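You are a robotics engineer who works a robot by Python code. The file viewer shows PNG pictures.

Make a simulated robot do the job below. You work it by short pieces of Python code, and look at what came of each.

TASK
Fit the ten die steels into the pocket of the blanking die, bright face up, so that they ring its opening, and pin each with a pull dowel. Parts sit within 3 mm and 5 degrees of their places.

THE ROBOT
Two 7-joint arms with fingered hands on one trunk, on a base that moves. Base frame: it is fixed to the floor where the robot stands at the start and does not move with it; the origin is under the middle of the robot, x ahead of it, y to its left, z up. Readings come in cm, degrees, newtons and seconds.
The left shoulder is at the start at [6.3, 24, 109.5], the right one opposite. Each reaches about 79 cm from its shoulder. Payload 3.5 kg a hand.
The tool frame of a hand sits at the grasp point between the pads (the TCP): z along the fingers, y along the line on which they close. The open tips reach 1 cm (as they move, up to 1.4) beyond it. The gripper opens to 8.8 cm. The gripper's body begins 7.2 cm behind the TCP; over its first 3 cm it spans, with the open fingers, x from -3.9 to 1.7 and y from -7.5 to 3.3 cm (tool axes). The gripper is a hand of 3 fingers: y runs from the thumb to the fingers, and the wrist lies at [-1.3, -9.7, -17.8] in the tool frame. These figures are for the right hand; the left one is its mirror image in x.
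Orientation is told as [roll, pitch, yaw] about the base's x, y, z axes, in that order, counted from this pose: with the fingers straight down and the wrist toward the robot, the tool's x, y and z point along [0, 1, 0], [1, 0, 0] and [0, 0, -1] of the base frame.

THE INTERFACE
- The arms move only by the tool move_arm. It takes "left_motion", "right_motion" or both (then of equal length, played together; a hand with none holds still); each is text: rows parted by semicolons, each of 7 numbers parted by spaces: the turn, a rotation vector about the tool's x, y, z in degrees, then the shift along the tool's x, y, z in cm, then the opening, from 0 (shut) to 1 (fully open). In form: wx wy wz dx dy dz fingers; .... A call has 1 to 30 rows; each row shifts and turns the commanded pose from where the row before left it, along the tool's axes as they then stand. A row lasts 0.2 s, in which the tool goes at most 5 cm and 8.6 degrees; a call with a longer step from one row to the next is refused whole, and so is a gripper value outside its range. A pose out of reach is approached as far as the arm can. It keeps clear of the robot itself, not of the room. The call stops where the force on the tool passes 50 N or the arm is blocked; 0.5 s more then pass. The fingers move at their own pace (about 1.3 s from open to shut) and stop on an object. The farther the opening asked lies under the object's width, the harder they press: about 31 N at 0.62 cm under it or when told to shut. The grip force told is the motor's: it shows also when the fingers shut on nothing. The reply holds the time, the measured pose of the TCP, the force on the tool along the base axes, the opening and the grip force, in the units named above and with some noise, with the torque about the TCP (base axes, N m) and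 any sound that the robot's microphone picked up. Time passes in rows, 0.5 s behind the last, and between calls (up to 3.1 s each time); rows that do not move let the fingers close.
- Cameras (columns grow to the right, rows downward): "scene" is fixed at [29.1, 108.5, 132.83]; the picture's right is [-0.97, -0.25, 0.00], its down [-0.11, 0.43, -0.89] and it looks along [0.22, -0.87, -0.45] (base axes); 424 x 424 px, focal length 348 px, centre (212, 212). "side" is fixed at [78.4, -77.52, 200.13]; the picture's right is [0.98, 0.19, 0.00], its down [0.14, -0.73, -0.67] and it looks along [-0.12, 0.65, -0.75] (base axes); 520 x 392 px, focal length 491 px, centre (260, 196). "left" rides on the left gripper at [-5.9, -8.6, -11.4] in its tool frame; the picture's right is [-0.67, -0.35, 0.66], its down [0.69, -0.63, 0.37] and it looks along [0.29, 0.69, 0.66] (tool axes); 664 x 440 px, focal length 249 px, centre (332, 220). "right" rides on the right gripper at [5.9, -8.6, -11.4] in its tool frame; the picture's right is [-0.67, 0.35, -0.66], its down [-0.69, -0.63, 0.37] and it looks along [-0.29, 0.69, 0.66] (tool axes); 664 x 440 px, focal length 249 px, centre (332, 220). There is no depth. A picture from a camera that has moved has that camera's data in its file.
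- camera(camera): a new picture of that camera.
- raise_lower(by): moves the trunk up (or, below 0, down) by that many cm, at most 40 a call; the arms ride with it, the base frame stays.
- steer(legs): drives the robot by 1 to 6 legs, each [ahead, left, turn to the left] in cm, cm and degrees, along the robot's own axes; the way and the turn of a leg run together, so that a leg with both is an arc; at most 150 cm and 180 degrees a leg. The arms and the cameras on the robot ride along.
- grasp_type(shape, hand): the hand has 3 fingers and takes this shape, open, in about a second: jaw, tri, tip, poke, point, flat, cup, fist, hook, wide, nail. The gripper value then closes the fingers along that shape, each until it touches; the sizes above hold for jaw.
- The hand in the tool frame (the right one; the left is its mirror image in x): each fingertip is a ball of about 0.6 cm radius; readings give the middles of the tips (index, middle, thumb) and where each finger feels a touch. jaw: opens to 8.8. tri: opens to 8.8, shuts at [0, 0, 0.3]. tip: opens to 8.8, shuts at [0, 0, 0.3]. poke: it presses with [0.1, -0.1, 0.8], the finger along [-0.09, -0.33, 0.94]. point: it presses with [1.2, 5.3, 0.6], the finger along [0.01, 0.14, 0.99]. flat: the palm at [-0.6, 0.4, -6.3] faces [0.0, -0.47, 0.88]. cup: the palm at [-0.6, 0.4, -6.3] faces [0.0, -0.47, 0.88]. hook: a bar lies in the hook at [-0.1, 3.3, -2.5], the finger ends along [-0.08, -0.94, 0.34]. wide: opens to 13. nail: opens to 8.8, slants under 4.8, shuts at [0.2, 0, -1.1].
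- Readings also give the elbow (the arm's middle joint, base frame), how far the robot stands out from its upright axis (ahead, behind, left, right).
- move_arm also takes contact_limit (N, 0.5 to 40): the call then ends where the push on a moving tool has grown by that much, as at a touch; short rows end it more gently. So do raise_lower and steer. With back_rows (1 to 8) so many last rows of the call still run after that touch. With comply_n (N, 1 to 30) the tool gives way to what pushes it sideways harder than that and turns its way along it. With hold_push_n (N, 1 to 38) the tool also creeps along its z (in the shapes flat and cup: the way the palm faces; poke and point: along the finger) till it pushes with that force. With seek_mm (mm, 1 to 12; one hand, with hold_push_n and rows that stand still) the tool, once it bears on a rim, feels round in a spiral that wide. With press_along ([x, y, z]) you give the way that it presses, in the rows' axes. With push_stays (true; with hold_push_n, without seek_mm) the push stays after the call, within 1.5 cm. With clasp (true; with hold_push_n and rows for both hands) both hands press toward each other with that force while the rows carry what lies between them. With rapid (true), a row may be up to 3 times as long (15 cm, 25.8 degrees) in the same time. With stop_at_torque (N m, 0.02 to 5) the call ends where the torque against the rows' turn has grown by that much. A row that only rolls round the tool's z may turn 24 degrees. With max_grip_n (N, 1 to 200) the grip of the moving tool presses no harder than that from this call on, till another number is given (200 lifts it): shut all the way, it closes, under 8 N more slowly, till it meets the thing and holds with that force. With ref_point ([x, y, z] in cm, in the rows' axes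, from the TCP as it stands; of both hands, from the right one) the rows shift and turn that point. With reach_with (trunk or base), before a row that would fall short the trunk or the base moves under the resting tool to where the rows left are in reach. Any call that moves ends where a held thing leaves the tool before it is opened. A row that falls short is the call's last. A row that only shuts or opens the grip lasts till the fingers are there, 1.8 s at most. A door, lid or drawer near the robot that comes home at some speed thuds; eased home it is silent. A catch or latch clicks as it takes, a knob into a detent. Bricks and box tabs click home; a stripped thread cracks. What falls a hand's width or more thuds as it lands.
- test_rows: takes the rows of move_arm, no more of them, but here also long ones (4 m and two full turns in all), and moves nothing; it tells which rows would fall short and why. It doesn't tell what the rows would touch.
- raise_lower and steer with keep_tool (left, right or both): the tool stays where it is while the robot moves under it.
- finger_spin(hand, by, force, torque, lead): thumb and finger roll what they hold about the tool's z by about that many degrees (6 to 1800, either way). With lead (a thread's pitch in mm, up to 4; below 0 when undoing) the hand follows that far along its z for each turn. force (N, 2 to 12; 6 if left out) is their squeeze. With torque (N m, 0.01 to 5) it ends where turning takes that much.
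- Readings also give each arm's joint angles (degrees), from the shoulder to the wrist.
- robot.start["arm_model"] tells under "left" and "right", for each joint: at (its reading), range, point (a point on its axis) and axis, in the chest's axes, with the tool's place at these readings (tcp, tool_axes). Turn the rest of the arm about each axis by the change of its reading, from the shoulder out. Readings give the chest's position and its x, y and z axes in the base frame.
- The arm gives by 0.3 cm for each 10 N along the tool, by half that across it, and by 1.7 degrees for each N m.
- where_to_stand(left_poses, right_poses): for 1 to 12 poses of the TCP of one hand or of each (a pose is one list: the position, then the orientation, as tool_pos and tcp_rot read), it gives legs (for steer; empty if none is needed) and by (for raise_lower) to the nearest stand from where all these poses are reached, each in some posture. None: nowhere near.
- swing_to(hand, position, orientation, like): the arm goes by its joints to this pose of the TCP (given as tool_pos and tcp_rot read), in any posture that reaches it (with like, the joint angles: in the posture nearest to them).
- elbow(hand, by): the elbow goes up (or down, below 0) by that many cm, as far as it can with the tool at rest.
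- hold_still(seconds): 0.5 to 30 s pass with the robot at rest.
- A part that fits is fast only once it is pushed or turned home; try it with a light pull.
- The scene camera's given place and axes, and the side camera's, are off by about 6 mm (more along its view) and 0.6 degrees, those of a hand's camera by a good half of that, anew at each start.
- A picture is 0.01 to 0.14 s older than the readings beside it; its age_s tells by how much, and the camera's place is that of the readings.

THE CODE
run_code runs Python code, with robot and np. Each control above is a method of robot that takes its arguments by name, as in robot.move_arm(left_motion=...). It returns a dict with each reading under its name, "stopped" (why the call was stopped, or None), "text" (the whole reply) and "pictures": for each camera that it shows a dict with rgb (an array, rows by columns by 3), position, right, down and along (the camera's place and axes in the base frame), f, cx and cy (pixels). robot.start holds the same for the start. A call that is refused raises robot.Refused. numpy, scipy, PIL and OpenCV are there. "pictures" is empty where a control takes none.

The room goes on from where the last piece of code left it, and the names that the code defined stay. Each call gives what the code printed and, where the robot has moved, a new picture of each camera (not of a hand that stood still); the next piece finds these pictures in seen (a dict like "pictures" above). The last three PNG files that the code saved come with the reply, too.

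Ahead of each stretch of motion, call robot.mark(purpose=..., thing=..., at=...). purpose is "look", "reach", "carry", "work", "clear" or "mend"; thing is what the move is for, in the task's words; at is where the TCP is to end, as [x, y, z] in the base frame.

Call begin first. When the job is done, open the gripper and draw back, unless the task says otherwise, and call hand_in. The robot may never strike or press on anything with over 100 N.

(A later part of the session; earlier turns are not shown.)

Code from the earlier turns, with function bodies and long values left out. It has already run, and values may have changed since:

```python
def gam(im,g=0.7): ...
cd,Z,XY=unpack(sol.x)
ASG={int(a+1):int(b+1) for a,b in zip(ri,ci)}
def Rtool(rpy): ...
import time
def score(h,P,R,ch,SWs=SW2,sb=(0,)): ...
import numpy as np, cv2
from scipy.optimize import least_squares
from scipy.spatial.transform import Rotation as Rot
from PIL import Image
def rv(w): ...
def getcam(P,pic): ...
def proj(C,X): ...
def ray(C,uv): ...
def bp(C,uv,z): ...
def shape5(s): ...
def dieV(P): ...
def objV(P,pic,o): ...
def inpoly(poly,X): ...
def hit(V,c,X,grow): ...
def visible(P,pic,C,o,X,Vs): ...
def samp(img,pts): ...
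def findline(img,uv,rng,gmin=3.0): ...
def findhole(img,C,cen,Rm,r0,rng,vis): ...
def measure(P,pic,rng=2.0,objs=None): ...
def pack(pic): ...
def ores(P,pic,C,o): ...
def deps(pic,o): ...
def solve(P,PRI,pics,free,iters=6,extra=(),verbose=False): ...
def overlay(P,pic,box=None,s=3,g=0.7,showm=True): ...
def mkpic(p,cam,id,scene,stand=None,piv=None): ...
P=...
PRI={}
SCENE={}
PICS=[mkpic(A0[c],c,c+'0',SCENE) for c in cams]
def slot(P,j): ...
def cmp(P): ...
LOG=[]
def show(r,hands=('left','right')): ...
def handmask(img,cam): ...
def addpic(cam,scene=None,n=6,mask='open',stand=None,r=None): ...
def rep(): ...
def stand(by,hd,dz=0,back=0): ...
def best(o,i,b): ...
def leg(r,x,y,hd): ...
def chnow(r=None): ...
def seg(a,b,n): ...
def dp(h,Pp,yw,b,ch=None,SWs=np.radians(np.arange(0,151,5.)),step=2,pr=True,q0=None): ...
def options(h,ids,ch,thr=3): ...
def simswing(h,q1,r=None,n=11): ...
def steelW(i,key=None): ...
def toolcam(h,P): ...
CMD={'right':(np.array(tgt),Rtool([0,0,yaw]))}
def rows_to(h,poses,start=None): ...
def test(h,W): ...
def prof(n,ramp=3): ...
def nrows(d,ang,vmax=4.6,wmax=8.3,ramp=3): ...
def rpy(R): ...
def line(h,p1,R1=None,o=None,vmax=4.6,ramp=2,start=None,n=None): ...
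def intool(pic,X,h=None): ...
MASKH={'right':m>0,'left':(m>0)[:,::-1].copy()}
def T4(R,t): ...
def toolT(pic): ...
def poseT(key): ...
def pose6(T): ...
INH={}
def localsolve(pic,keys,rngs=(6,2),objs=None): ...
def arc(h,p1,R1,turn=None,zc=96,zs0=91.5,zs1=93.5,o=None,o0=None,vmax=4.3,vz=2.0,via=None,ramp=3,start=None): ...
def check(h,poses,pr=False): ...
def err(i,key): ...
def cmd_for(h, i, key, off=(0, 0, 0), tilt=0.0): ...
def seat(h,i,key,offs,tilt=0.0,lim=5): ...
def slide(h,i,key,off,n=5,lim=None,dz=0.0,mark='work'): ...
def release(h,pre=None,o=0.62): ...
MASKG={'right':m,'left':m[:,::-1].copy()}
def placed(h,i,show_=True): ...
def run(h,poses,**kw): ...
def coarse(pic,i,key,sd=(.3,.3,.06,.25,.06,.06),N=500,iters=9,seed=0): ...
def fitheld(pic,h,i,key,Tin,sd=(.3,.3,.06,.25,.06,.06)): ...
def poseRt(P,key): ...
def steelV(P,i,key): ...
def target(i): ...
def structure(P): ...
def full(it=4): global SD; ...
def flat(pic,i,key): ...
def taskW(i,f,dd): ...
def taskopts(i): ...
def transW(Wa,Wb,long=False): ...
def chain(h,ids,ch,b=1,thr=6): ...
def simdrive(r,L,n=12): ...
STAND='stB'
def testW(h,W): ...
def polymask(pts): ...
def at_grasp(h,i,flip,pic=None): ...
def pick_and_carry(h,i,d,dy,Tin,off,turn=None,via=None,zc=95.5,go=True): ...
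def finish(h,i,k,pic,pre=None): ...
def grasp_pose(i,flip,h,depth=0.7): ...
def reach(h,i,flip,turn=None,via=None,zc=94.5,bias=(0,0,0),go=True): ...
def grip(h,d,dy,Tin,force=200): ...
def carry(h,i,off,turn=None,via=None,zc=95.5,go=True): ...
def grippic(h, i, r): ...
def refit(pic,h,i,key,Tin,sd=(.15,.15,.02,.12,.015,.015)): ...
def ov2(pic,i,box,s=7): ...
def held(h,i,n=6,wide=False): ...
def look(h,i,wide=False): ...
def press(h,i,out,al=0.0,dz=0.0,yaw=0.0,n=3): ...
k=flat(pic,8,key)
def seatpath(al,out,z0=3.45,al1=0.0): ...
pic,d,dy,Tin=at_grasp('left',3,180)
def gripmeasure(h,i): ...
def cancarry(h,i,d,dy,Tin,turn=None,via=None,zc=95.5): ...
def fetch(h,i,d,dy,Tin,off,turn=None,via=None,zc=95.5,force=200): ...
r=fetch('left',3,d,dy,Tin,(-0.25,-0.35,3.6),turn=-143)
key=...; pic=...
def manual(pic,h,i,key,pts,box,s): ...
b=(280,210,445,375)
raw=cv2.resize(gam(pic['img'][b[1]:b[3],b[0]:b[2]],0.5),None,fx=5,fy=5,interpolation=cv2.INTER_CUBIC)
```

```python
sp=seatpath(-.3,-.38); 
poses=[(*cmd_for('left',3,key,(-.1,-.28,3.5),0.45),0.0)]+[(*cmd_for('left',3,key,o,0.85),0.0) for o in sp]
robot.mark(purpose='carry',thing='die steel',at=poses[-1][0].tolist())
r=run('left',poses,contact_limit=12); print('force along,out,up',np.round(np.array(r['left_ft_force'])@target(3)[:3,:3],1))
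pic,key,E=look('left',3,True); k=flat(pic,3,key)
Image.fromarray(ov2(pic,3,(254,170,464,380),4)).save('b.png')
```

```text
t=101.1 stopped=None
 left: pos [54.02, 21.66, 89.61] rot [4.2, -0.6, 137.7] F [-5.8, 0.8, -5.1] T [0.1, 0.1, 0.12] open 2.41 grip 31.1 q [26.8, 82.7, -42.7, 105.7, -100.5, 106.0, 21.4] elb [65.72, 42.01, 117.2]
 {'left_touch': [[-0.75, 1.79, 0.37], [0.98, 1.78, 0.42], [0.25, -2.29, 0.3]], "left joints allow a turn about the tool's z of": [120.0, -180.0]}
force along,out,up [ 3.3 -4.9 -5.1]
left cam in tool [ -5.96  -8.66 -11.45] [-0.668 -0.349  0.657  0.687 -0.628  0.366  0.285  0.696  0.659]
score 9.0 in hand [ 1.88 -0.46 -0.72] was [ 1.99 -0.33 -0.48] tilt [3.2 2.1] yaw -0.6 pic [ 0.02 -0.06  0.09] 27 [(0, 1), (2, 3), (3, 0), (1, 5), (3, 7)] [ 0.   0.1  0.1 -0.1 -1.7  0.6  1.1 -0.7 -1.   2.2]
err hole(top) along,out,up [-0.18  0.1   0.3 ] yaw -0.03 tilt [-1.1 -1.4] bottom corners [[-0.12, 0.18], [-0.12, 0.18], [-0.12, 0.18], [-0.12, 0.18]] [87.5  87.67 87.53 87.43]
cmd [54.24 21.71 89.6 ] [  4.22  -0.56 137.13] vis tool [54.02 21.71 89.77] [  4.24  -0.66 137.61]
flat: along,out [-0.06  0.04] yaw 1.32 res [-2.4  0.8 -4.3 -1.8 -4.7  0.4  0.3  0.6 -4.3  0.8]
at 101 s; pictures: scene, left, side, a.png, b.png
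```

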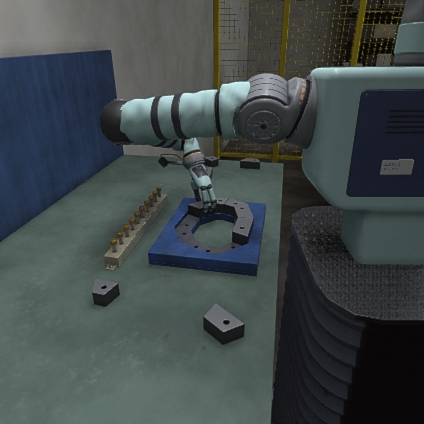

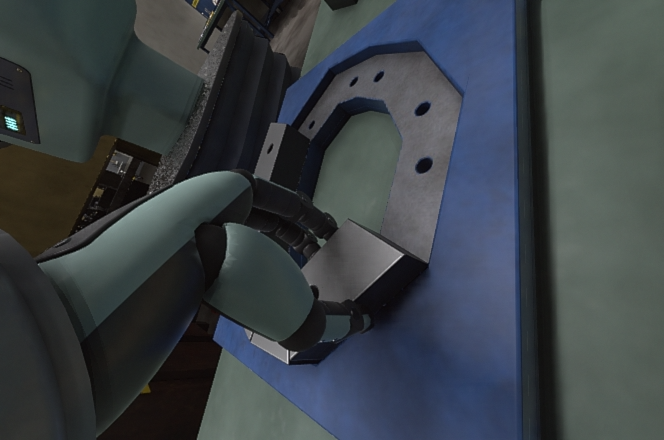

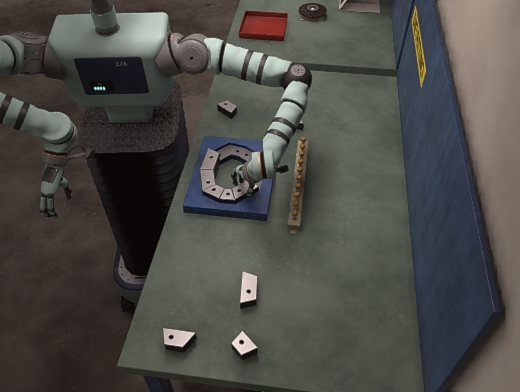

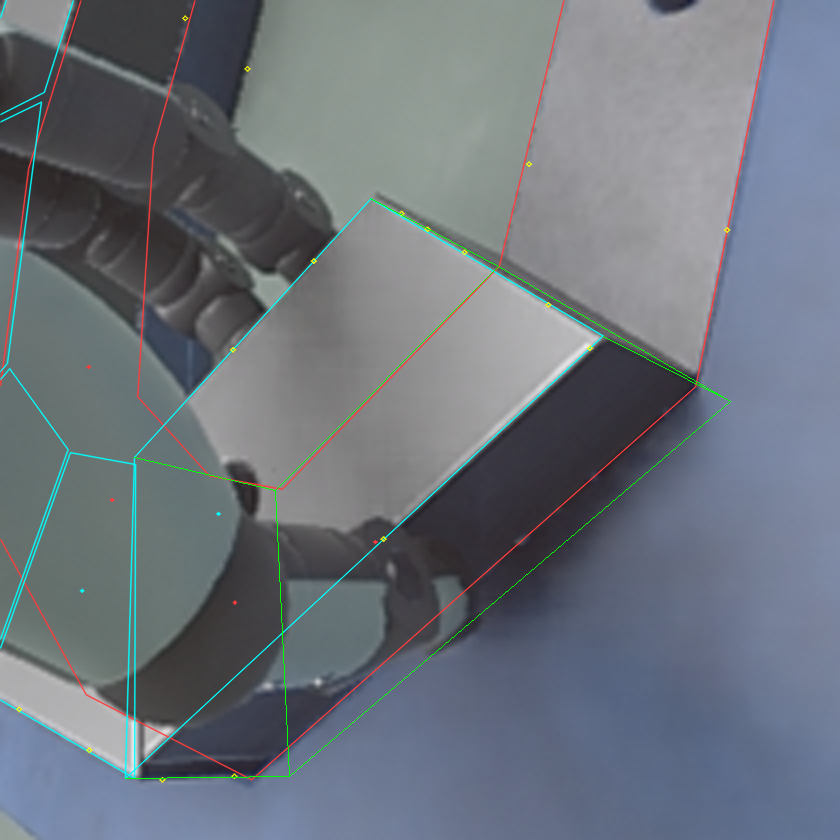

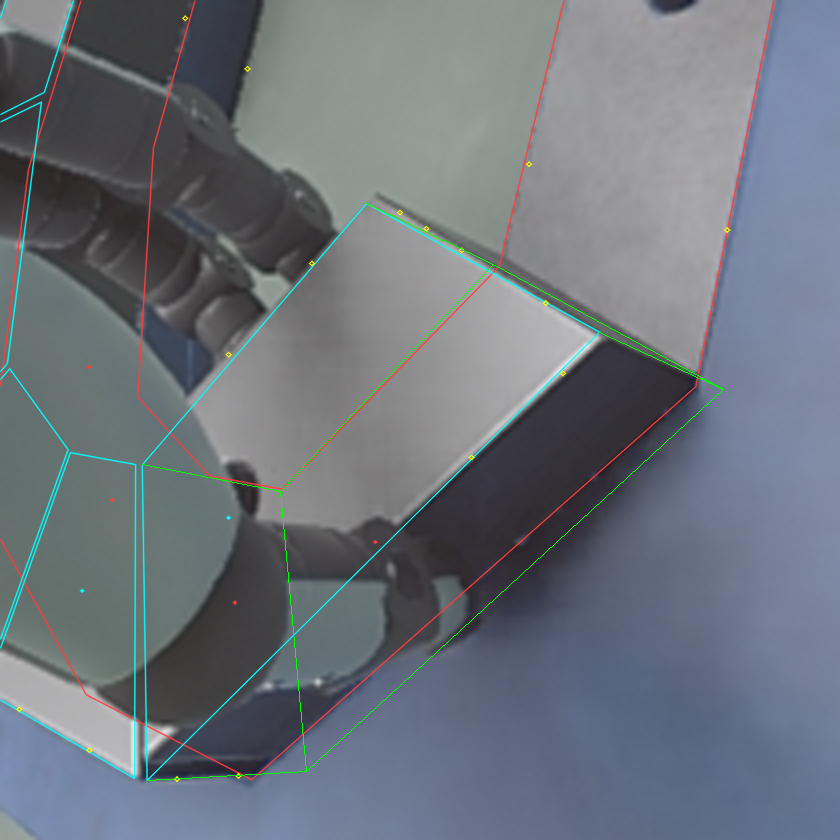

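```python
r=press('left',3,-0.03,al=0.2,dz=-0.2)
pic,key=held('left',3,wide=False); E=err(3,key)
b=(280,210,445,375); raw=cv2.resize(gam(pic['img'][b[1]:b[3],b[0]:b[2]],0.5),None,fx=5,fy=5,interpolation=cv2.INTER_CUBIC)
k=flat(pic,3,key)
Image.fromarray(np.hstack([raw,ov2(pic,3,b,5)])).save('a.png')
```

```text
t=102.1 stopped=None
 left: pos [53.91, 21.6, 89.75] rot [4.3, -0.6, 137.7] F [-2.6, 1.9, 0.2] T [0.08, 0.09, 0.02] open 2.43 grip 31.5 q [27.3, 82.2, -43.0, 105.3, -100.8, 106.3, 21.4] elb [65.47, 41.82, 117.25]
 {'left_touch': [[-0.9, 1.78, 0.41], [0.84, 1.85, 0.41], [0.11, -2.25, 0.37]], "left joints allow a turn about the tool's z of": [120.0, -100.0]}
force along,out,up [ 0.3 -3.2  0.2]
left cam in tool [ -5.92  -8.72 -11.29] [-0.669 -0.349  0.656  0.687 -0.627  0.368  0.283  0.697  0.659]
score 9.8 in hand [ 1.79 -0.42 -0.77] was [ 1.88 -0.46 -0.72] tilt [2.9 2.2] yaw 0.0 pic [ 0.03 -0.1   0.09] 27 [(0, 1), (2, 3), (3, 0), (1, 5), (3, 7)] [ 0.1  0.1  0.1  0.  -1.7  0.7  1.1 -0.8 -1.1  2. ]
err hole(top) along,out,up [-0.12  0.1   0.32] yaw -0.64 tilt [-1.4 -1.5] bottom corners [[-0.02, 0.24], [-0.02, 0.14], [-0.07, 0.16], [-0.06, 0.22]] [87.5  87.7  87.56 87.42]
flat: along,out [0.   0.03] yaw 0.83 res [-2.8  0.7 -4.5 -1.6 -5.   0.5  0.   1.1 -4.8  0.5]
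at 102 s; pictures: scene, side, a.png
```

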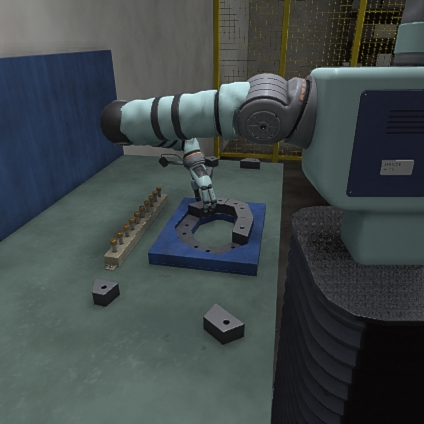

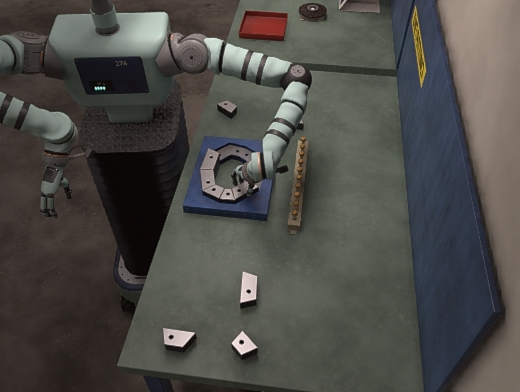

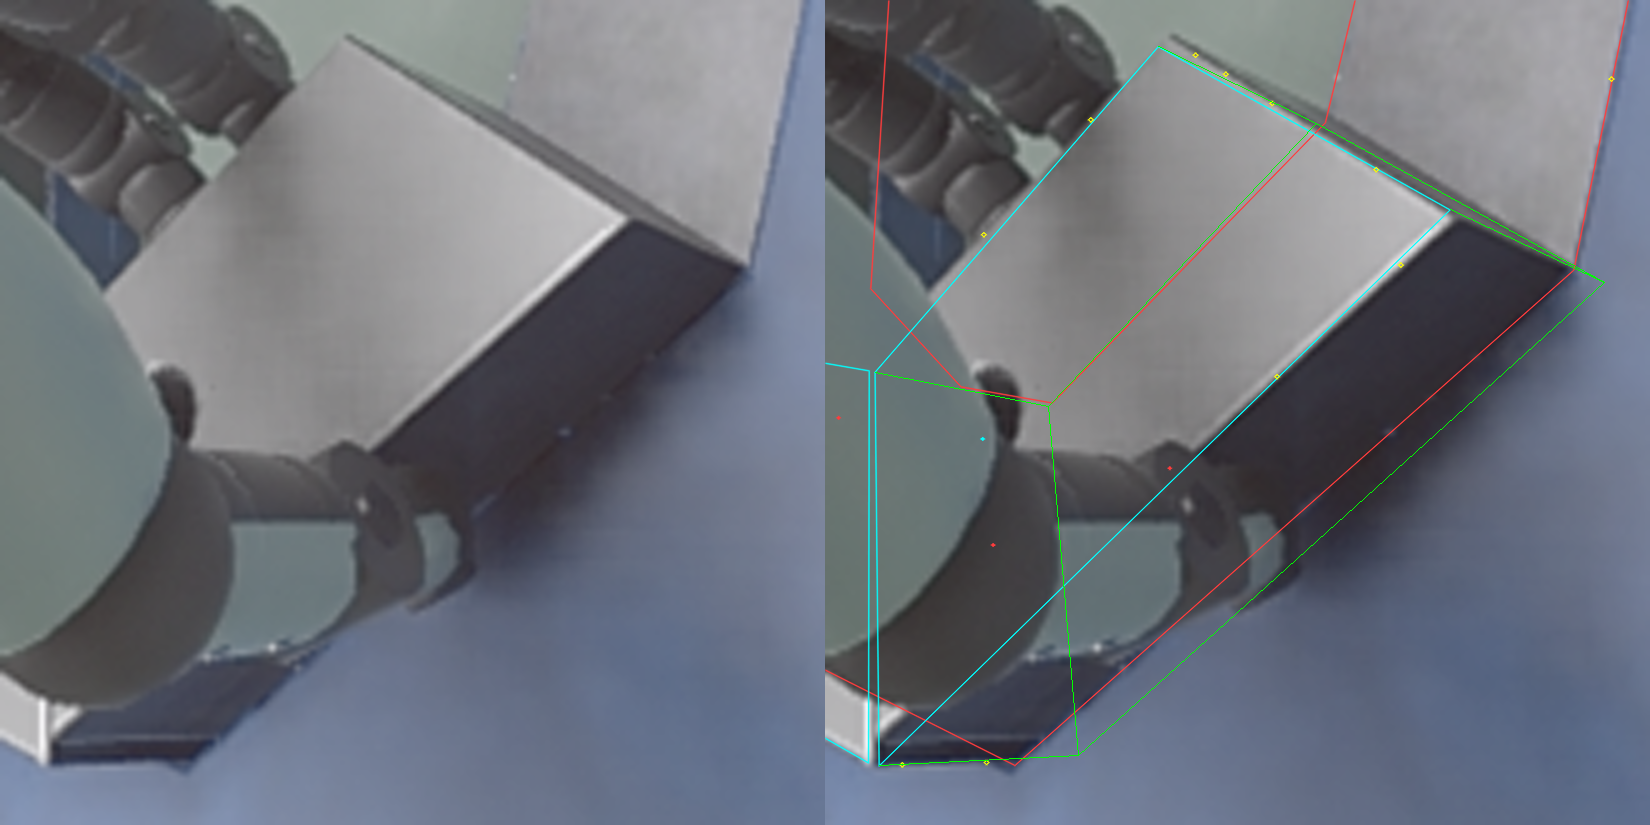

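```python
def flat2(pic,i,k,drop=(),rngs=(2,1.5)):
    for rng in rngs:
        measure(P,pic,rng,[i]); pic['M']=[m for m in pic['M'] if not (m[1]==i and m[2:4] in drop)]; pack(pic); solve(P,PRI,[pic],[k],iters=5)
    E=np.linalg.inv(target(i))@poseT(k); print('flat: along,out',np.round(E[:2,3],2),'yaw',round(np.degrees(np.arctan2(E[1,0],E[0,0])),2),[m[2:4] for m in pic['M'] if m[1]==i],np.round(ores(P,pic,getcam(P,pic),i),1))
P[k]=pose6(target(3))[:3]
flat2(pic,3,k,[(1,5),(3,7)],(3,2,1.5))
Image.fromarray(ov2(pic,3,b,6)).save('a.png')
PICS[-2]['M']=[m for m in PICS[-2]['M'] if m[1]!=3]; pack(PICS[-2])
```

```text
flat: along,out [-0.09 -0.17] yaw -2.03 [(0, 1), (2, 3), (3, 0), (7, 4)] [ 0.3 -0.4 -0.  -0.1  1.1  0.8 -1.2 -1.3]
at 102 s; pictures: a.png
```

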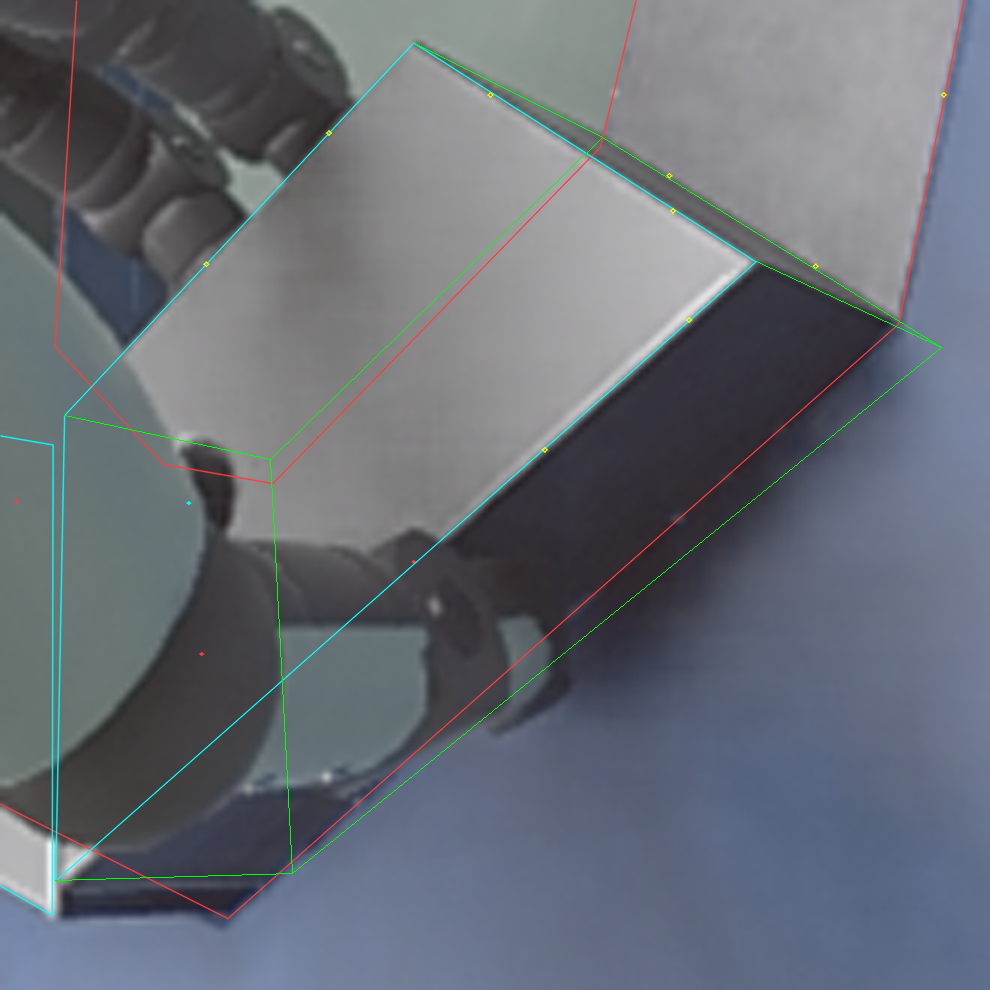

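```python
r=press('left',3,0.3,al=0.12,dz=0.08,yaw=2.5,n=4)
sc=dict(SCENE); k='F3b'; P[k]=pose6(target(3))[:3]; sc[3]=k
pic=addpic('left',scene=sc,stand=STAND,mask=MASKH['left']); localsolve(pic,[],(5,2),['die',4,5,6,8])
flat2(pic,3,k,[(1,5),(3,7)],(3,2,1.5))
Image.fromarray(ov2(pic,3,b,6)).save('a.png')
```

```text
t=103.1 stopped=None
 left: pos [54.0, 21.48, 89.56] rot [4.3, -0.8, 139.3] F [-4.6, 6.1, -1.8] T [0.02, 0.01, -0.39] open 2.57 grip 30.9 q [26.7, 82.2, -42.4, 104.8, -100.0, 105.7, 22.5] elb [65.48, 42.11, 116.96]
 {'left_touch': [[0.03, 1.93, 0.37], [1.0, 1.87, 0.43], [0.12, -2.34, 0.17]], "left joints allow a turn about the tool's z of": [130.0, -100.0]}
force along,out,up [-1.5 -7.5 -1.8]
left cam in tool [ -5.97  -8.65 -11.41] [-0.67  -0.348  0.656  0.685 -0.63   0.365  0.286  0.694  0.66 ]
flat: along,out [-0.02 -0.07] yaw 0.4 [(0, 1), (2, 3), (3, 0), (7, 4)] [ 0.3 -0.6 -0.2 -0.2  1.2  0.7 -1.1 -1.1]
at 103 s; pictures: scene, side, a.png
```

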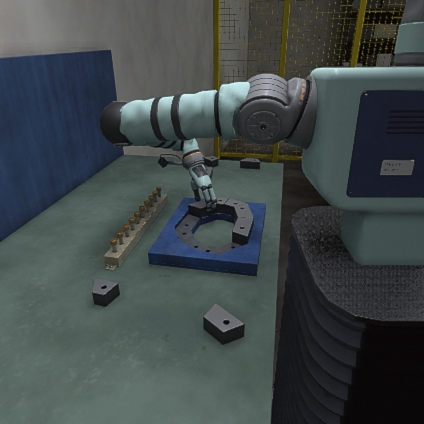

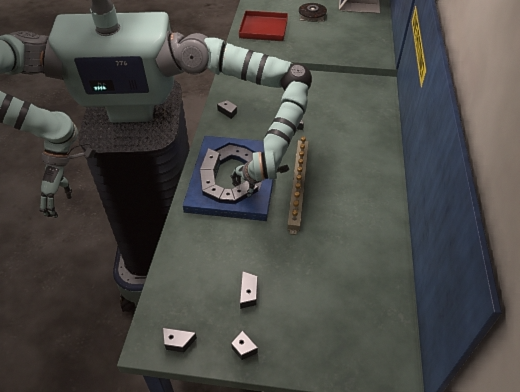

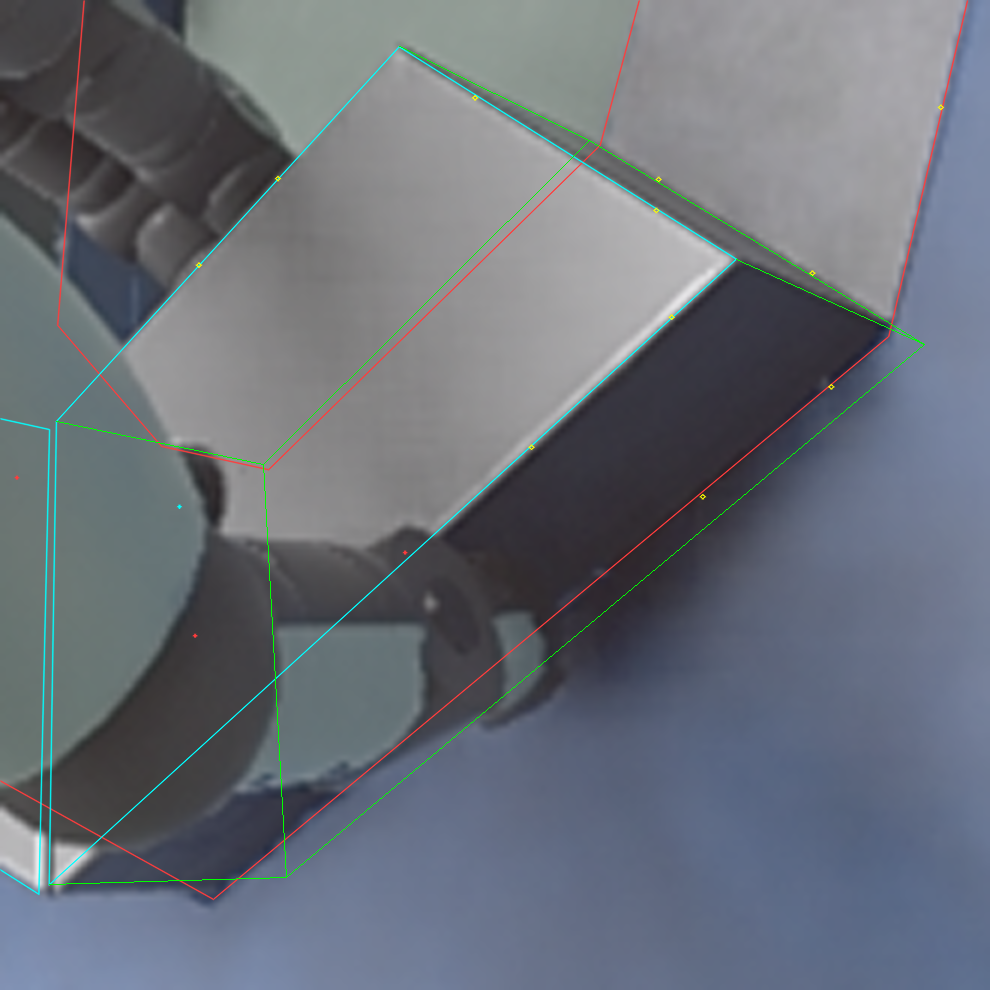

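```python
p,R=CMD['left']; R1=Rot.from_euler('z',-1.2,degrees=True).as_matrix()@R
robot.mark(purpose='clear',thing='die steel',at=p.tolist())
r=run('left',[(p+[0,0,-.05],R1,0.0),(p+[0,0,-.05],R1,0.62)])
P['F3']=pose6(target(3))[:3]; SCENE[3]='F3'
p,R=CMD['left']; p1=p+[0,3,13]
path=arc('left',p1,Rtool([0,0,rpy(R)[2]+10]),zc=p1[2],zs0=92.5,vz=3)
robot.mark(purpose='clear',thing='die steel',at=p1.tolist())
if check('left',path): r=run('left',path)
pic=placed('left',3,False); measure(P,pic,1.5); Image.fromarray(overlay(P,pic,(240,80,560,400),3)).save('b.png')
for c in ('side','scene'):
    pp=addpic(c,n=8); measure(P,pp,1.2,[3,4,5,6,8] if c=='scene' else [5,6,4,8])
full()
def status():
    for i,j in sorted(ASG.items(),key=lambda a:a[1]):
        if SCENE[i][0]=='F':
            E=np.linalg.inv(target(i))@poseT(SCENE[i]); print('slot',j,'steel',i,np.round(E[:2,3],2),round(np.degrees(np.arctan2(E[1,0],E[0,0])),1))
status()
```

```text
t=104.5 stopped=None
 left: pos [54.18, 21.13, 89.36] rot [4.3, -1.0, 138.7] F [0.4, -0.5, -0.5] T [-0.05, -0.01, 0.04] open 5.46 grip 0.1 q [27.3, 81.7, -43.0, 104.1, -100.5, 106.2, 21.6] elb [65.44, 41.91, 116.82]
 {"left joints allow a turn about the tool's z of": [130.0, -100.0]}
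6 rows: every row is in reach
t=106.1 stopped=None
 left: pos [54.26, 23.97, 102.56] rot [0.0, 0.0, 148.6] F [0.0, 0.1, -0.5] T [-0.01, -0.02, -0.02] open 5.46 grip 0.0 q [23.8, 102.2, -29.4, 115.8, -82.7, 107.8, 32.3] elb [65.45, 45.84, 127.32]
 {"left joints allow a turn about the tool's z of": [120.0, -110.0]}
left cam in tool [ -5.95  -8.6  -11.33] [-0.67  -0.347  0.656  0.685 -0.63   0.365  0.287  0.694  0.66 ]
placed 3 along,out [0.03 0.  ] yaw -0.26 [ 1.8  0.1  1.6  1.9  0.3  1.2 -0.3  0.3 -1.3 -1.  -0.2  0. ]
n 3800 med 0.6 >3: 0.036 step 0.0051
z [84.961 87.092 88.213  3.076  0.104  0.018] hy [2.124 2.07  0.051 2.029 2.047] struct rms 0.66
slot 5 steel 3 [0.02 0.  ] -0.1
slot 6 steel 8 [0.04 0.01] 0.2
slot 7 steel 4 [ 0.01 -0.01] -0.8
slot 8 steel 6 [0.02 0.05] -0.2
slot 9 steel 5 [0.13 0.  ] -0.2
at 106 s; pictures: scene, left, side, b.png
```

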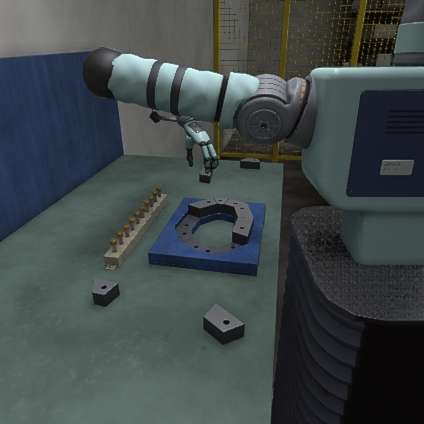

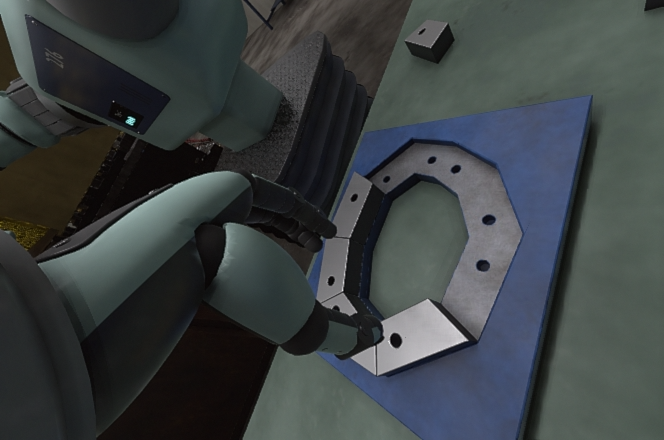

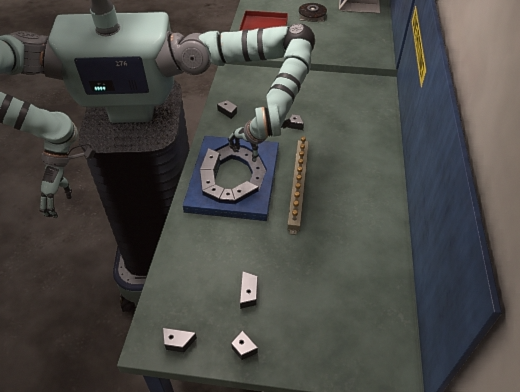

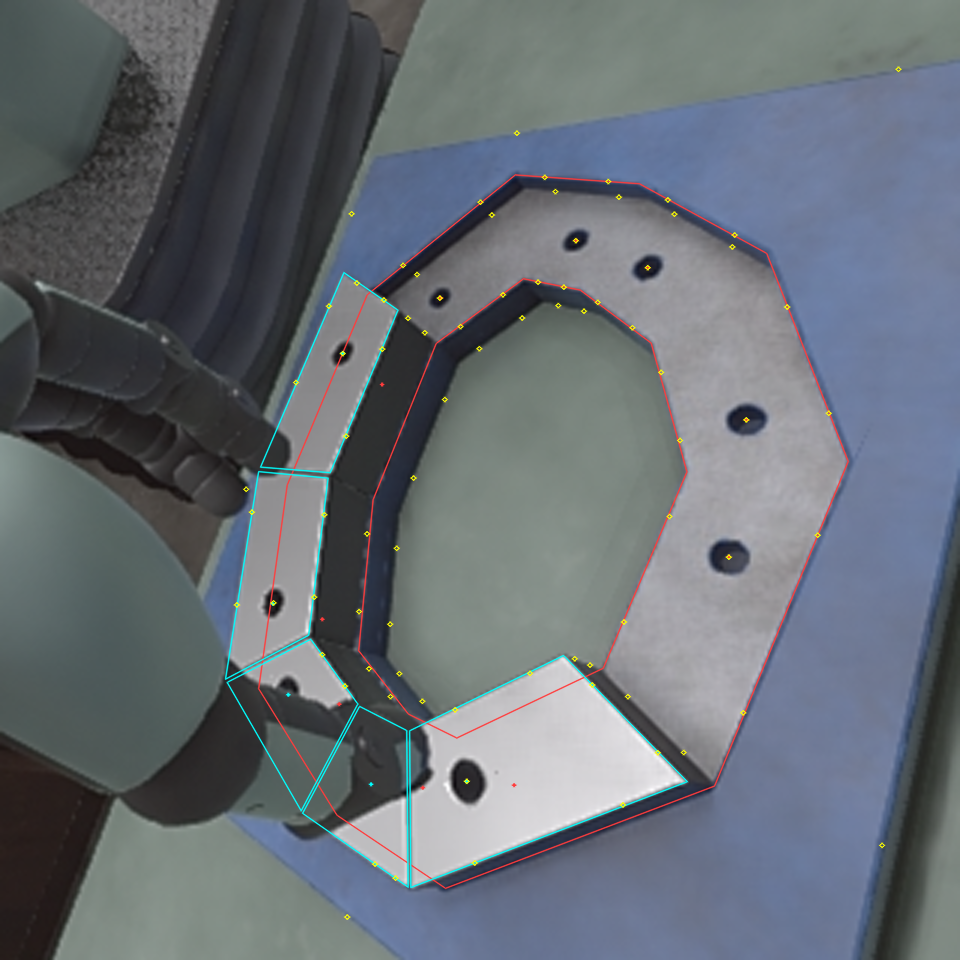

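```python
RK=np.array([XY[f'p{i}'] for i in range(1,11)]); HL=P['hol'].reshape(-1,2)
def dowelm(h,ch,b=1):
    out=[]
    for yw in range(-180,180,15):
        Wd=np.vstack([[*RK[0],90.5],[*RK[4],90.5],[*RK[9],90.5],[*RK[9],97],[*HL[4],97],[*HL[6],91],[*HL[8],97],[*HL[9],91],[*HL[0],97],[*HL[2],91],[*RK[0],97]])
        m=dp(h,Wd,np.full(len(Wd),yw),b,ch,pr=False,step=4)[1].min(); 
        if m>12: out.append((yw,round(m)))
    return out
t=time.time()
for hd in (-3,3,9,15):
    for by in (18,22,26,30):
        bx,ch=stand(by,hd)
        R_=[]
        for perm in ((7,9,10),(9,7,10)):
            R_+=chain('right',perm,ch)[:1]
        L_=[]
        for perm in ((1,2),(2,1)): L_+=chain('left',perm,ch)[:1]
        print(hd,by,round(bx,1),'\n   R',[a[:3] for a in R_],'\n   L',[a[:3] for a in L_])
for hd,by in ((3,22),(9,26)):
    for h in ('left','right'): print(hd,by,h,dowelm(h,stand(by,hd)[1]))
print(time.time()-t)
```

```text
-3 18 10.3 
   R [] 
   L [(11, 439, [(1, -123, -207), 57, (2, 87, 175)]), (11, 407, [(2, 87, 175), -25, (1, -123, -207)])]
-3 22 10.1 
   R [] 
   L [(14, 629, [(1, -123, -207), 237, (2, -93, -185)]), (17, 548, [(2, -93, -185), 155, (1, -123, -207)])]
-3 26 9.9 
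   R [] 
   L [(18, 629, [(1, -123, -207), 237, (2, -93, -185)]), (18, 548, [(2, -93, -185), 155, (1, -123, -207)])]
-3 30 9.7 
   R [] 
   L [(19, 629, [(1, -123, -207), 237, (2, -93, -185)]), (19, 548, [(2, -93, -185), 155, (1, -123, -207)])]
3 18 11.1 
   R [] 
   L [(14, 439, [(1, -123, -207), 57, (2, 87, 175)]), (14, 407, [(2, 87, 175), -25, (1, -123, -207)])]
3 22 10.9 
   R [] 
   L [(16, 439, [(1, -123, -207), 57, (2, 87, 175)]), (16, 407, [(2, 87, 175), -25, (1, -123, -207)])]
3 26 10.7 
   R [] 
   L [(16, 629, [(1, -123, -207), 237, (2, -93, -185)]), (20, 407, [(2, 87, 175), -25, (1, -123, -207)])]
3 30 10.5 
   R [] 
   L [(20, 439, [(1, -123, -207), 57, (2, 87, 175)]), (20, 548, [(2, -93, -185), 155, (1, -123, -207)])]
9 18 10.4 
   R [] 
   L [(15, 439, [(1, -123, -207), 57, (2, 87, 175)]), (15, 407, [(2, 87, 175), -25, (1, -123, -207)])]
9 22 10.1 
   R [] 
   L [(16, 439, [(1, -123, -207), 57, (2, 87, 175)]), (19, 407, [(2, 87, 175), -25, (1, -123, -207)])]
9 26 9.9 
   R [] 
   L [(19, 439, [(1, -123, -207), 57, (2, 87, 175)]), (19, 407, [(2, 87, 175), -25, (1, -123, -207)])]
9 30 9.7 
   R [] 
   L [(18, 439, [(1, -123, -207), 57, (2, 87, 175)]), (22, 407, [(2, 87, 175), -25, (1, -123, -207)])]
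15 18 9.7 
   R [] 
   L [(14, 439, [(1, -123, -207), 57, (2, 87, 175)]), (14, 407, [(2, 87, 175), -25, (1, -123, -207)])]
15 22 9.5 
   R [] 
   L [(14, 439, [(1, -123, -207), 57, (2, 87, 175)]), (14, 407, [(2, 87, 175), -25, (1, -123, -207)])]
15 26 9.3 
   R [(13, 581, [(7, -172, 168), -264, (9, 92, 46), 93, (10, -128, 9)]), (13, 398, [(9, 92, 46), 50, (7, -172, 168), -125, (10, -128, 9)])] 
   L [(9, 439, [(1, -123, -207), 57, (2, 87, 175)]), (9, 407, [(2, 87, 175), -25, (1, -123, -207)])]
15 30 9.1 
   R [(13, 401, [(7, 8, 168), -84, (9, 92, 46), 93, (10, -128, 9)]), (13, 408, [(9, 92, 46), -130, (7, 8, 168), 55, (10, -128, 9)])] 
   L []
3 22 left []
3 22 right []
9 26 left []
9 26 right []
16.77315664291382
at 106 s; pictures: none, as the robot has not moved
```

```python
def options(h,ids,ch,thr=5):
    for i in ids:
        for o in taskopts(i):
            W=taskW(*o)
            for b in (0,1):
                Q,m,sw=dp(h,W[:,:3],W[:,3],b,ch,pr=False)
                if m.min()>thr: print('  ',h,i,round(W[0,3]),round(o[2]),'b',b,'m',round(m.min()),'sw',sw[[0,len(sw)//2,-1]],np.round(Q[0]),np.round(Q[-1]))
for hd,by in ((3,22),(12,24),(22,20),(30,14)):
    print(hd,by,stand(by,hd)[0]); options('right',(7,9,10,1,2),stand(by,hd)[1]); options('left',(1,2,7),stand(by,hd)[1])
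```

```text
3 22 10.898054583952657
   right 7 -172 168 b 1 m 19 sw [100. 120. 130.] [  71.   41.  -80.   39. -134.  136.  -45.] [ 104.   16. -114.   95. -145.   75.  -76.]
   right 9 92 46 b 0 m 14 sw [55. 70. 80.] [  10.   57.   10.   69.  136. -129.  -58.] [ 74.   8. -75.  74. 124. -76. -43.]
   right 9 92 46 b 1 m 25 sw [90. 90. 90.] [ 12.  76. -21.  69. -93. 100.  40.] [ 80.   9. -83.  74. -88.  69.  95.]
   right 9 -88 46 b 1 m 7 sw [130. 115. 110.] [  80.   90. -120.  112. -150.   82.  -56.] [  98.  -14.  -97.   72. -149.  122.  -70.]
   right 10 52 9 b 0 m 31 sw [65. 65. 70.] [ 36.  59. -19.  46. 124. -84. -52.] [ 65.  12. -70.  88.  62. -70.  50.]
   left 1 -123 153 b 0 m 10 sw [85. 60. 65.] [  13.   73.  -24.   98.  142. -110.  -76.] [  50.   33.  -60.  111.   68. -134.  146.]
   left 1 -123 -207 b 1 m 16 sw [ 90. 110. 135.] [  16.   76.  -30.   98. -104.  105.   34.] [ 105.   32. -123.  111. -148.   80.  -60.]
   left 2 87 175 b 1 m 24 sw [120. 100.  90.] [  82.   48. -105.   71. -138.   94.  -75.] [ 51.  65. -63. 110. -94.  64. 103.]
   left 2 87 -185 b 0 m 12 sw [25. 55. 70.] [  42.   19.   -8.   70.   36. -134.  137.] [ 35.  55. -40. 109. 116. -85. -32.]
12 24 9.702370426410155
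   right 7 -172 168 b 1 m 17 sw [105. 120. 135.] [  65.   58.  -80.   51. -125.  130.  -39.] [ 105.   27. -121.  105. -147.   74.  -67.]
   right 7 8 168 b 0 m 11 sw [65. 65. 60.] [  2.  59.  -2. 103.  65. -67.  38.] [  67.   15.  -49.   49.  140. -140.  -67.]
   right 7 8 -192 b 1 m 8 sw [100. 115.  95.] [  15.   84.  -37.  104. -141.   42. -145.] [  79.   21.  -81.   49. -101.  116.   18.]
   right 9 92 46 b 0 m 12 sw [60. 70. 70.] [  -4.   61.   22.   66.  139. -128.  -64.] [ 63.  20. -65.  87. 116. -83. -34.]
   right 9 92 46 b 1 m 21 sw [80. 80. 80.] [  -8.   71.    7.   65. -107.  112.   32.] [  69.   23.  -73.   87. -102.   74.  101.]
   right 10 52 9 b 0 m 24 sw [60. 65. 75.] [ 23.  63.  -0.  44. 123. -90. -54.] [ 63.  27. -70.  99.  60. -70.  58.]
   left 1 -123 153 b 0 m 11 sw [80. 70. 70.] [  35.   63.  -41.   91.  141. -114.  -71.] [  61.   22.  -68.   98.   66. -123.  139.]
   left 1 -123 -207 b 1 m 19 sw [ 90. 110. 130.] [  43.   68.  -54.   91. -102.  104.   37.] [ 103.   21. -115.   98. -145.   80.  -71.]
   left 1 57 -207 b 0 m 5 sw [10. 50. 55.] [  -0.    9.   -2.  129.   24. -122.   85.] [  70.    7.  -45.   39.  134. -137.  -68.]
   left 2 87 175 b 1 m 22 sw [115. 105.  90.] [  83.   28. -100.   50. -140.   96.  -87.] [ 64.  50. -73.  98. -91.  66. 100.]
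   left 2 87 -185 b 0 m 21 sw [40. 65. 75.] [  58.   15.  -28.   49.   42. -122.  139.] [ 53.  45. -57.  98. 119. -80. -37.]
22 20 8.377873883457983
   right 7 -172 168 b 1 m 18 sw [100. 115. 135.] [  51.   69.  -65.   63. -127.  130.  -31.] [ 104.   32. -122.  106. -146.   76.  -64.]
   right 7 8 168 b 0 m 13 sw [65. 65. 60.] [-12.  57.   9. 110.  61. -69.  45.] [  63.   22.  -46.   54.  140. -136.  -64.]
   right 7 8 -192 b 1 m 6 sw [100. 115.  90.] [ -10.   84.  -14.  110. -149.   45. -137.] [  75.   29.  -75.   54. -103.  114.   24.]
   right 9 92 46 b 0 m 13 sw [60. 70. 70.] [ -21.   54.   37.   77.  138. -126.  -60.] [ 61.  26. -62.  88. 113. -80. -31.]
   right 9 92 46 b 1 m 16 sw [65. 65. 75.] [ -23.   57.   34.   77. -124.  121.   34.] [  64.   27.  -67.   88. -107.   75.  105.]
   right 10 52 9 b 0 m 20 sw [65. 65. 75.] [ -1.  64.  16.  59. 123. -84. -48.] [ 61.  32. -67.  99.  59. -72.  64.]
   left 1 -123 153 b 0 m 7 sw [70. 70. 70.] [  49.   47.  -44.   69.  144. -132.  -71.] [  64.   16.  -68.   88.   59. -110.  122.]
   left 1 -123 -207 b 1 m 19 sw [ 95. 115. 125.] [  63.   54.  -72.   69. -100.  110.   22.] [ 100.   17. -110.   88. -145.   76.  -84.]
30 14 7.693352329630844
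   right 7 -172 168 b 1 m 19 sw [100. 115. 130.] [  43.   75.  -58.   72. -120.  126.  -19.] [ 100.   34. -118.  101. -145.   82.  -68.]
   right 7 8 168 b 0 m 17 sw [65. 65. 55.] [-19.  54.  13. 117.  56. -73.  56.] [  62.   23.  -40.   50.  136. -136.  -62.]
   right 9 92 46 b 0 m 12 sw [70. 70. 70.] [ -37.   51.   40.   90.  136. -110.  -62.] [ 62.  26. -61.  82. 112. -77. -30.]
   right 9 92 46 b 1 m 12 sw [60. 65. 70.] [ -32.   45.   45.   91. -128.  121.   42.] [  62.   26.  -61.   82. -112.   77.  107.]
   right 10 52 9 b 0 m 18 sw [70. 70. 70.] [-20.  62.  26.  75. 119. -76. -41.] [ 58.  30. -62.  94.  58. -76.  65.]
   left 1 -123 -207 b 1 m 14 sw [ 95. 115. 120.] [  72.   32.  -77.   29. -113.  128.  -10.] [  96.   16. -106.   80. -145.   70.  -95.]
at 106 s; pictures: none, as the robot has not moved
```

```python
bx,ch=stand(23,5); print(bx)
SWs=np.radians(np.arange(0,151,5.))
for h,b in (('right',0),('left',1),('left',0)):
    print(h,b)
    for yw in (-90,-60,-30,0,30,60):
        Pp=np.vstack([np.c_[RK,np.full(10,90.5)],np.c_[HL,np.full(10,92)]]); m,Q,E=score(h,Pp,np.array([Rtool([0,0,yw])]*20),ch,SWs)
        print('  ',yw,np.round(m[b].max(1)[:10]).astype(int),np.round(m[b].max(1)[10:]).astype(int),np.round(np.degrees(SWs[m[b].argmax(1)]))[[0,4,9,10,14,18]])
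L=leg(LOG[-1],9.8,23,5); print(L); simdrive(LOG[-1],L)
```

```text
10.598971132749934
right 0
   -90 [-99 -99 -99 -99 -99 -99 -99 -99 -99   9] [ -7 -99   9  23  28  29  28  25  16  10] [  0.   0.   0. 105. 115. 110.]
   -60 [-99 -99 -99 -99 -99 -99  10  23  25  29] [ 7  9 11 15 23 27 30 31 21 13] [  0.   0.  35. 105. 100. 105.]
   -30 [-99 -99 -99 -99  19  31  38  42  44  46] [ 6 11 14 13 -2  5 16 20 18 15] [  0. 105.  75. 150.  15.  95.]
   0 [-99 -99  12  27  35  42  49  55  61  59] [24 28 39 44 24 16 10  9  0 11] [  0. 105.  90.  80.  60.  25.]
   30 [-99 -99  26  35  42  49  55  61  63  61] [35 38 46 41 22 16  9  7 20 26] [  0. 105.  95. 100.  60.  60.]
   60 [-99 -99  13  28  37  43  48  52  54  55] [42 44 50 45 27 20 13 11 22 31] [  0. 105.  90. 100.  65. 145.]
left 1
   -90 [  4  11  12   9 -99 -99 -99 -99 -99 -99] [33 40 53 55 40 35 28 26 18 20] [105.   0.   0.  65.  70.  55.]
   -60 [ 44  45  46  45  43  39  34  27  16 -99] [22 26 23 22 33 25 13  8  7 10] [110. 110.   0.  60. 120.  90.]
   -30 [18 14 15 23 27 28 28 26 21 12] [ 9  8 12 13 12 10  3 10  4  4] [ 55. 135. 125.   0. 135.  20.]
   0 [30 30 30 31 32 33 35 33 26 15] [11 16 10 17 25 25 23 18  4  3] [125. 130. 105.  10. 145.  50.]
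   30 [ 28  29  30  32  33  34  29  22 -99 -99] [14 20 24 26 29 27 26 19 11  8] [130. 130.   0.  65. 135. 150.]
   60 [ 32  32  33  33  30  17 -99 -99 -99 -99] [23 27 32 35 25 22 23 26 22 17] [130. 125.   0. 135. 120. 150.]
left 0
   -90 [  4  10  11   8 -99 -99 -99 -99 -99 -99] [33 40 47 50 54 49 37 29 19 21] [95.  0.  0. 65. 95. 15.]
   -60 [ 44  45  45  44  43  39  34  27  16 -99] [22 28 40 44 42 38 28 20  9 11] [80. 95.  0. 10. 75. 10.]
   -30 [61 62 61 60 57 52 47 40 33 22] [14 21 32 36 38 34 25 18  4  4] [100. 100. 105.   5.  70.  20.]
   0 [60 61 62 59 54 48 41 34 27 15] [11 18 30 36 41 37 27 18  4  3] [ 95. 105. 105.  10.  80.  30.]
   30 [ 59  55  54  50  45  38  31  22 -99 -99] [15 20 24 23 10  7  8 13 11  8] [ 90. 105.   0.  15.  25. 150.]
   60 [ 36  35  34  31  28  17 -99 -99 -99 -99] [20 15  9  8 14 19 24 28 21 17] [ 55.  65.   0.  95.  90. 140.]
[10.02, -17.47, 81.4]
[(11.7, 41.4, -76.0, 0.2), (10.4, 40.0, -69.0, -0.4), (9.4, 38.6, -62.0, -0.8), (8.5, 36.9, -54.0, -1.0), (7.9, 35.2, -47.0, -1.1), (7.5, 33.5, -39.0, -0.9), (7.3, 31.6, -32.0, -0.6), (7.3, 29.8, -25.0, -0.1), (7.6, 28.0, -17.0, 0.6), (8.1, 26.2, -10.0, 1.5), (8.9, 24.6, -2.0, 2.5), (9.8, 23.0, 5.0, 2.5)]
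at 106 s; pictures: none, as the robot has not moved
```

```python
mid={'robot x, y, heading':[5.5,33,-38]}
L1=leg(LOG[-1],5.5,33,-38); L2=leg(mid,9.9,23,5); simdrive(LOG[-1],L1,7); simdrive(mid,L2,7)
robot.mark(purpose='reach',thing='die steel at the right end of the bench',at=[47.8,-28.2,87.4])
r=show(robot.steer(legs=[L1,L2])); print(r['robot x, y, heading'],r['chest position'],r['chest axes'])
P['stA']=np.zeros(3); PRI['stA']=(np.zeros(3),np.array([.3,.3,np.radians(.3)])); STAND='stA'
pl=addpic('left',stand=STAND,mask=MASKG['left']); pr=addpic('right',stand=STAND,mask=MASKG['right'])
for rng in (6,1.5):
    for pp in (pl,pr): measure(P,pp,rng)
    solve(P,PRI,[pl,pr],['stA','pic_'+pl['id'],'pic_'+pr['id']])
full(); rep(); print(P['stA']); status()
```

```text
[(11.7, 41.4, -76.0, 0.2), (10.3, 40.3, -70.0, 0.0), (9.0, 39.1, -64.0, -0.1), (7.9, 37.7, -57.0, 0.0), (6.9, 36.2, -51.0, 0.2), (6.1, 34.7, -44.0, 0.6), (5.5, 33.0, -38.0, 1.1)]
[(5.5, 33.0, -38.0, 1.1), (5.7, 31.1, -31.0, 1.1), (6.1, 29.3, -24.0, 1.3), (6.8, 27.6, -16.0, 1.6), (7.6, 25.9, -9.0, 2.1), (8.7, 24.4, -2.0, 2.7), (9.9, 23.0, 5.0, 2.4)]
t=110.4 stopped=None
 left: pos [33.4, 62.41, 102.41] rot [0.0, -0.1, -130.5] F [0.0, -0.3, -0.1] T [-0.02, -0.03, 0.0] open 5.46 grip 0.0 q [23.7, 102.2, -29.4, 115.7, -82.7, 107.9, 32.1] elb [13.78, 76.58, 127.53]
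 right: pos [54.02, 14.65, 101.75] rot [-0.2, -0.2, -18.4] F [0.0, 0.6, -0.2] T [-0.02, 0.01, 0.03] open 5.45 grip 0.0 q [113.2, 48.6, -109.9, 124.7, -143.3, 90.2, -78.5] elb [43.33, -7.55, 135.36]
[9.38, 22.72, 4.4] [8.92, 23.12, 121.56] [[0.9942, 0.078, -0.0745], [-0.0783, 0.9969, -0.0017], [0.0742, 0.0075, 0.9972]]
left cam in tool [ -5.95  -8.58 -11.3 ] [-0.669 -0.348  0.657  0.686 -0.629  0.366  0.286  0.696  0.659]
right cam in tool [  5.97  -8.56 -11.19] [-0.67   0.349 -0.655 -0.686 -0.628  0.367 -0.283  0.695  0.661]
n 3964 med 0.61 >3: 0.037 step 0.0057
z [84.952 87.083 88.205  3.076  0.108  0.018] hy [2.126 2.072 0.053 2.032 2.043] struct rms 0.65
[84.95 87.08 88.21  3.08  0.11  0.02]
scene [ 0.26 -0.24 -0.41] [-0.12 -0.18  0.3 ] [0.09 0.07 0.07]
side [-0.03 -0.51  0.24] [-0.07 -0.18 -0.01] [0.12 0.1  0.09]
left [ 0.09 -0.14  1.1 ] [ 0.05  0.44 -0.09] [0.05 0.03 0.04]
right [-0.14  0.01 -0.1 ] [0.61 0.26 0.17] [0.05 0.03 0.05]
pic_left38 [-0.01  0.01  0.06] [-0.01 -0.06 -0.02]
pic_left39 [-0.01 -0.02  0.05] [ 0.   -0.07  0.05]
pic_left40 [0.02 0.04 0.12] [-0.07 -0.02  0.  ]
pic_left41 [ 0.02 -0.02 -0.05] [-0.01 -0.04 -0.09]
pic_left44 [ 0.04 -0.03  0.06] [-0.03  0.    0.06]
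pic_right45 [-0.04  0.03 -0.03] [-0.05  0.09  0.03]
[-0.03151863  0.08683788 -0.0009783 ]
slot 5 steel 3 [0.01 0.03] -0.0
slot 6 steel 8 [0.03 0.03] 0.3
slot 7 steel 4 [ 0.02 -0.01] -0.8
slot 8 steel 6 [0.03 0.05] -0.2
slot 9 steel 5 [0.13 0.  ] -0.2
at 110 s; pictures: scene, right, left, side
```

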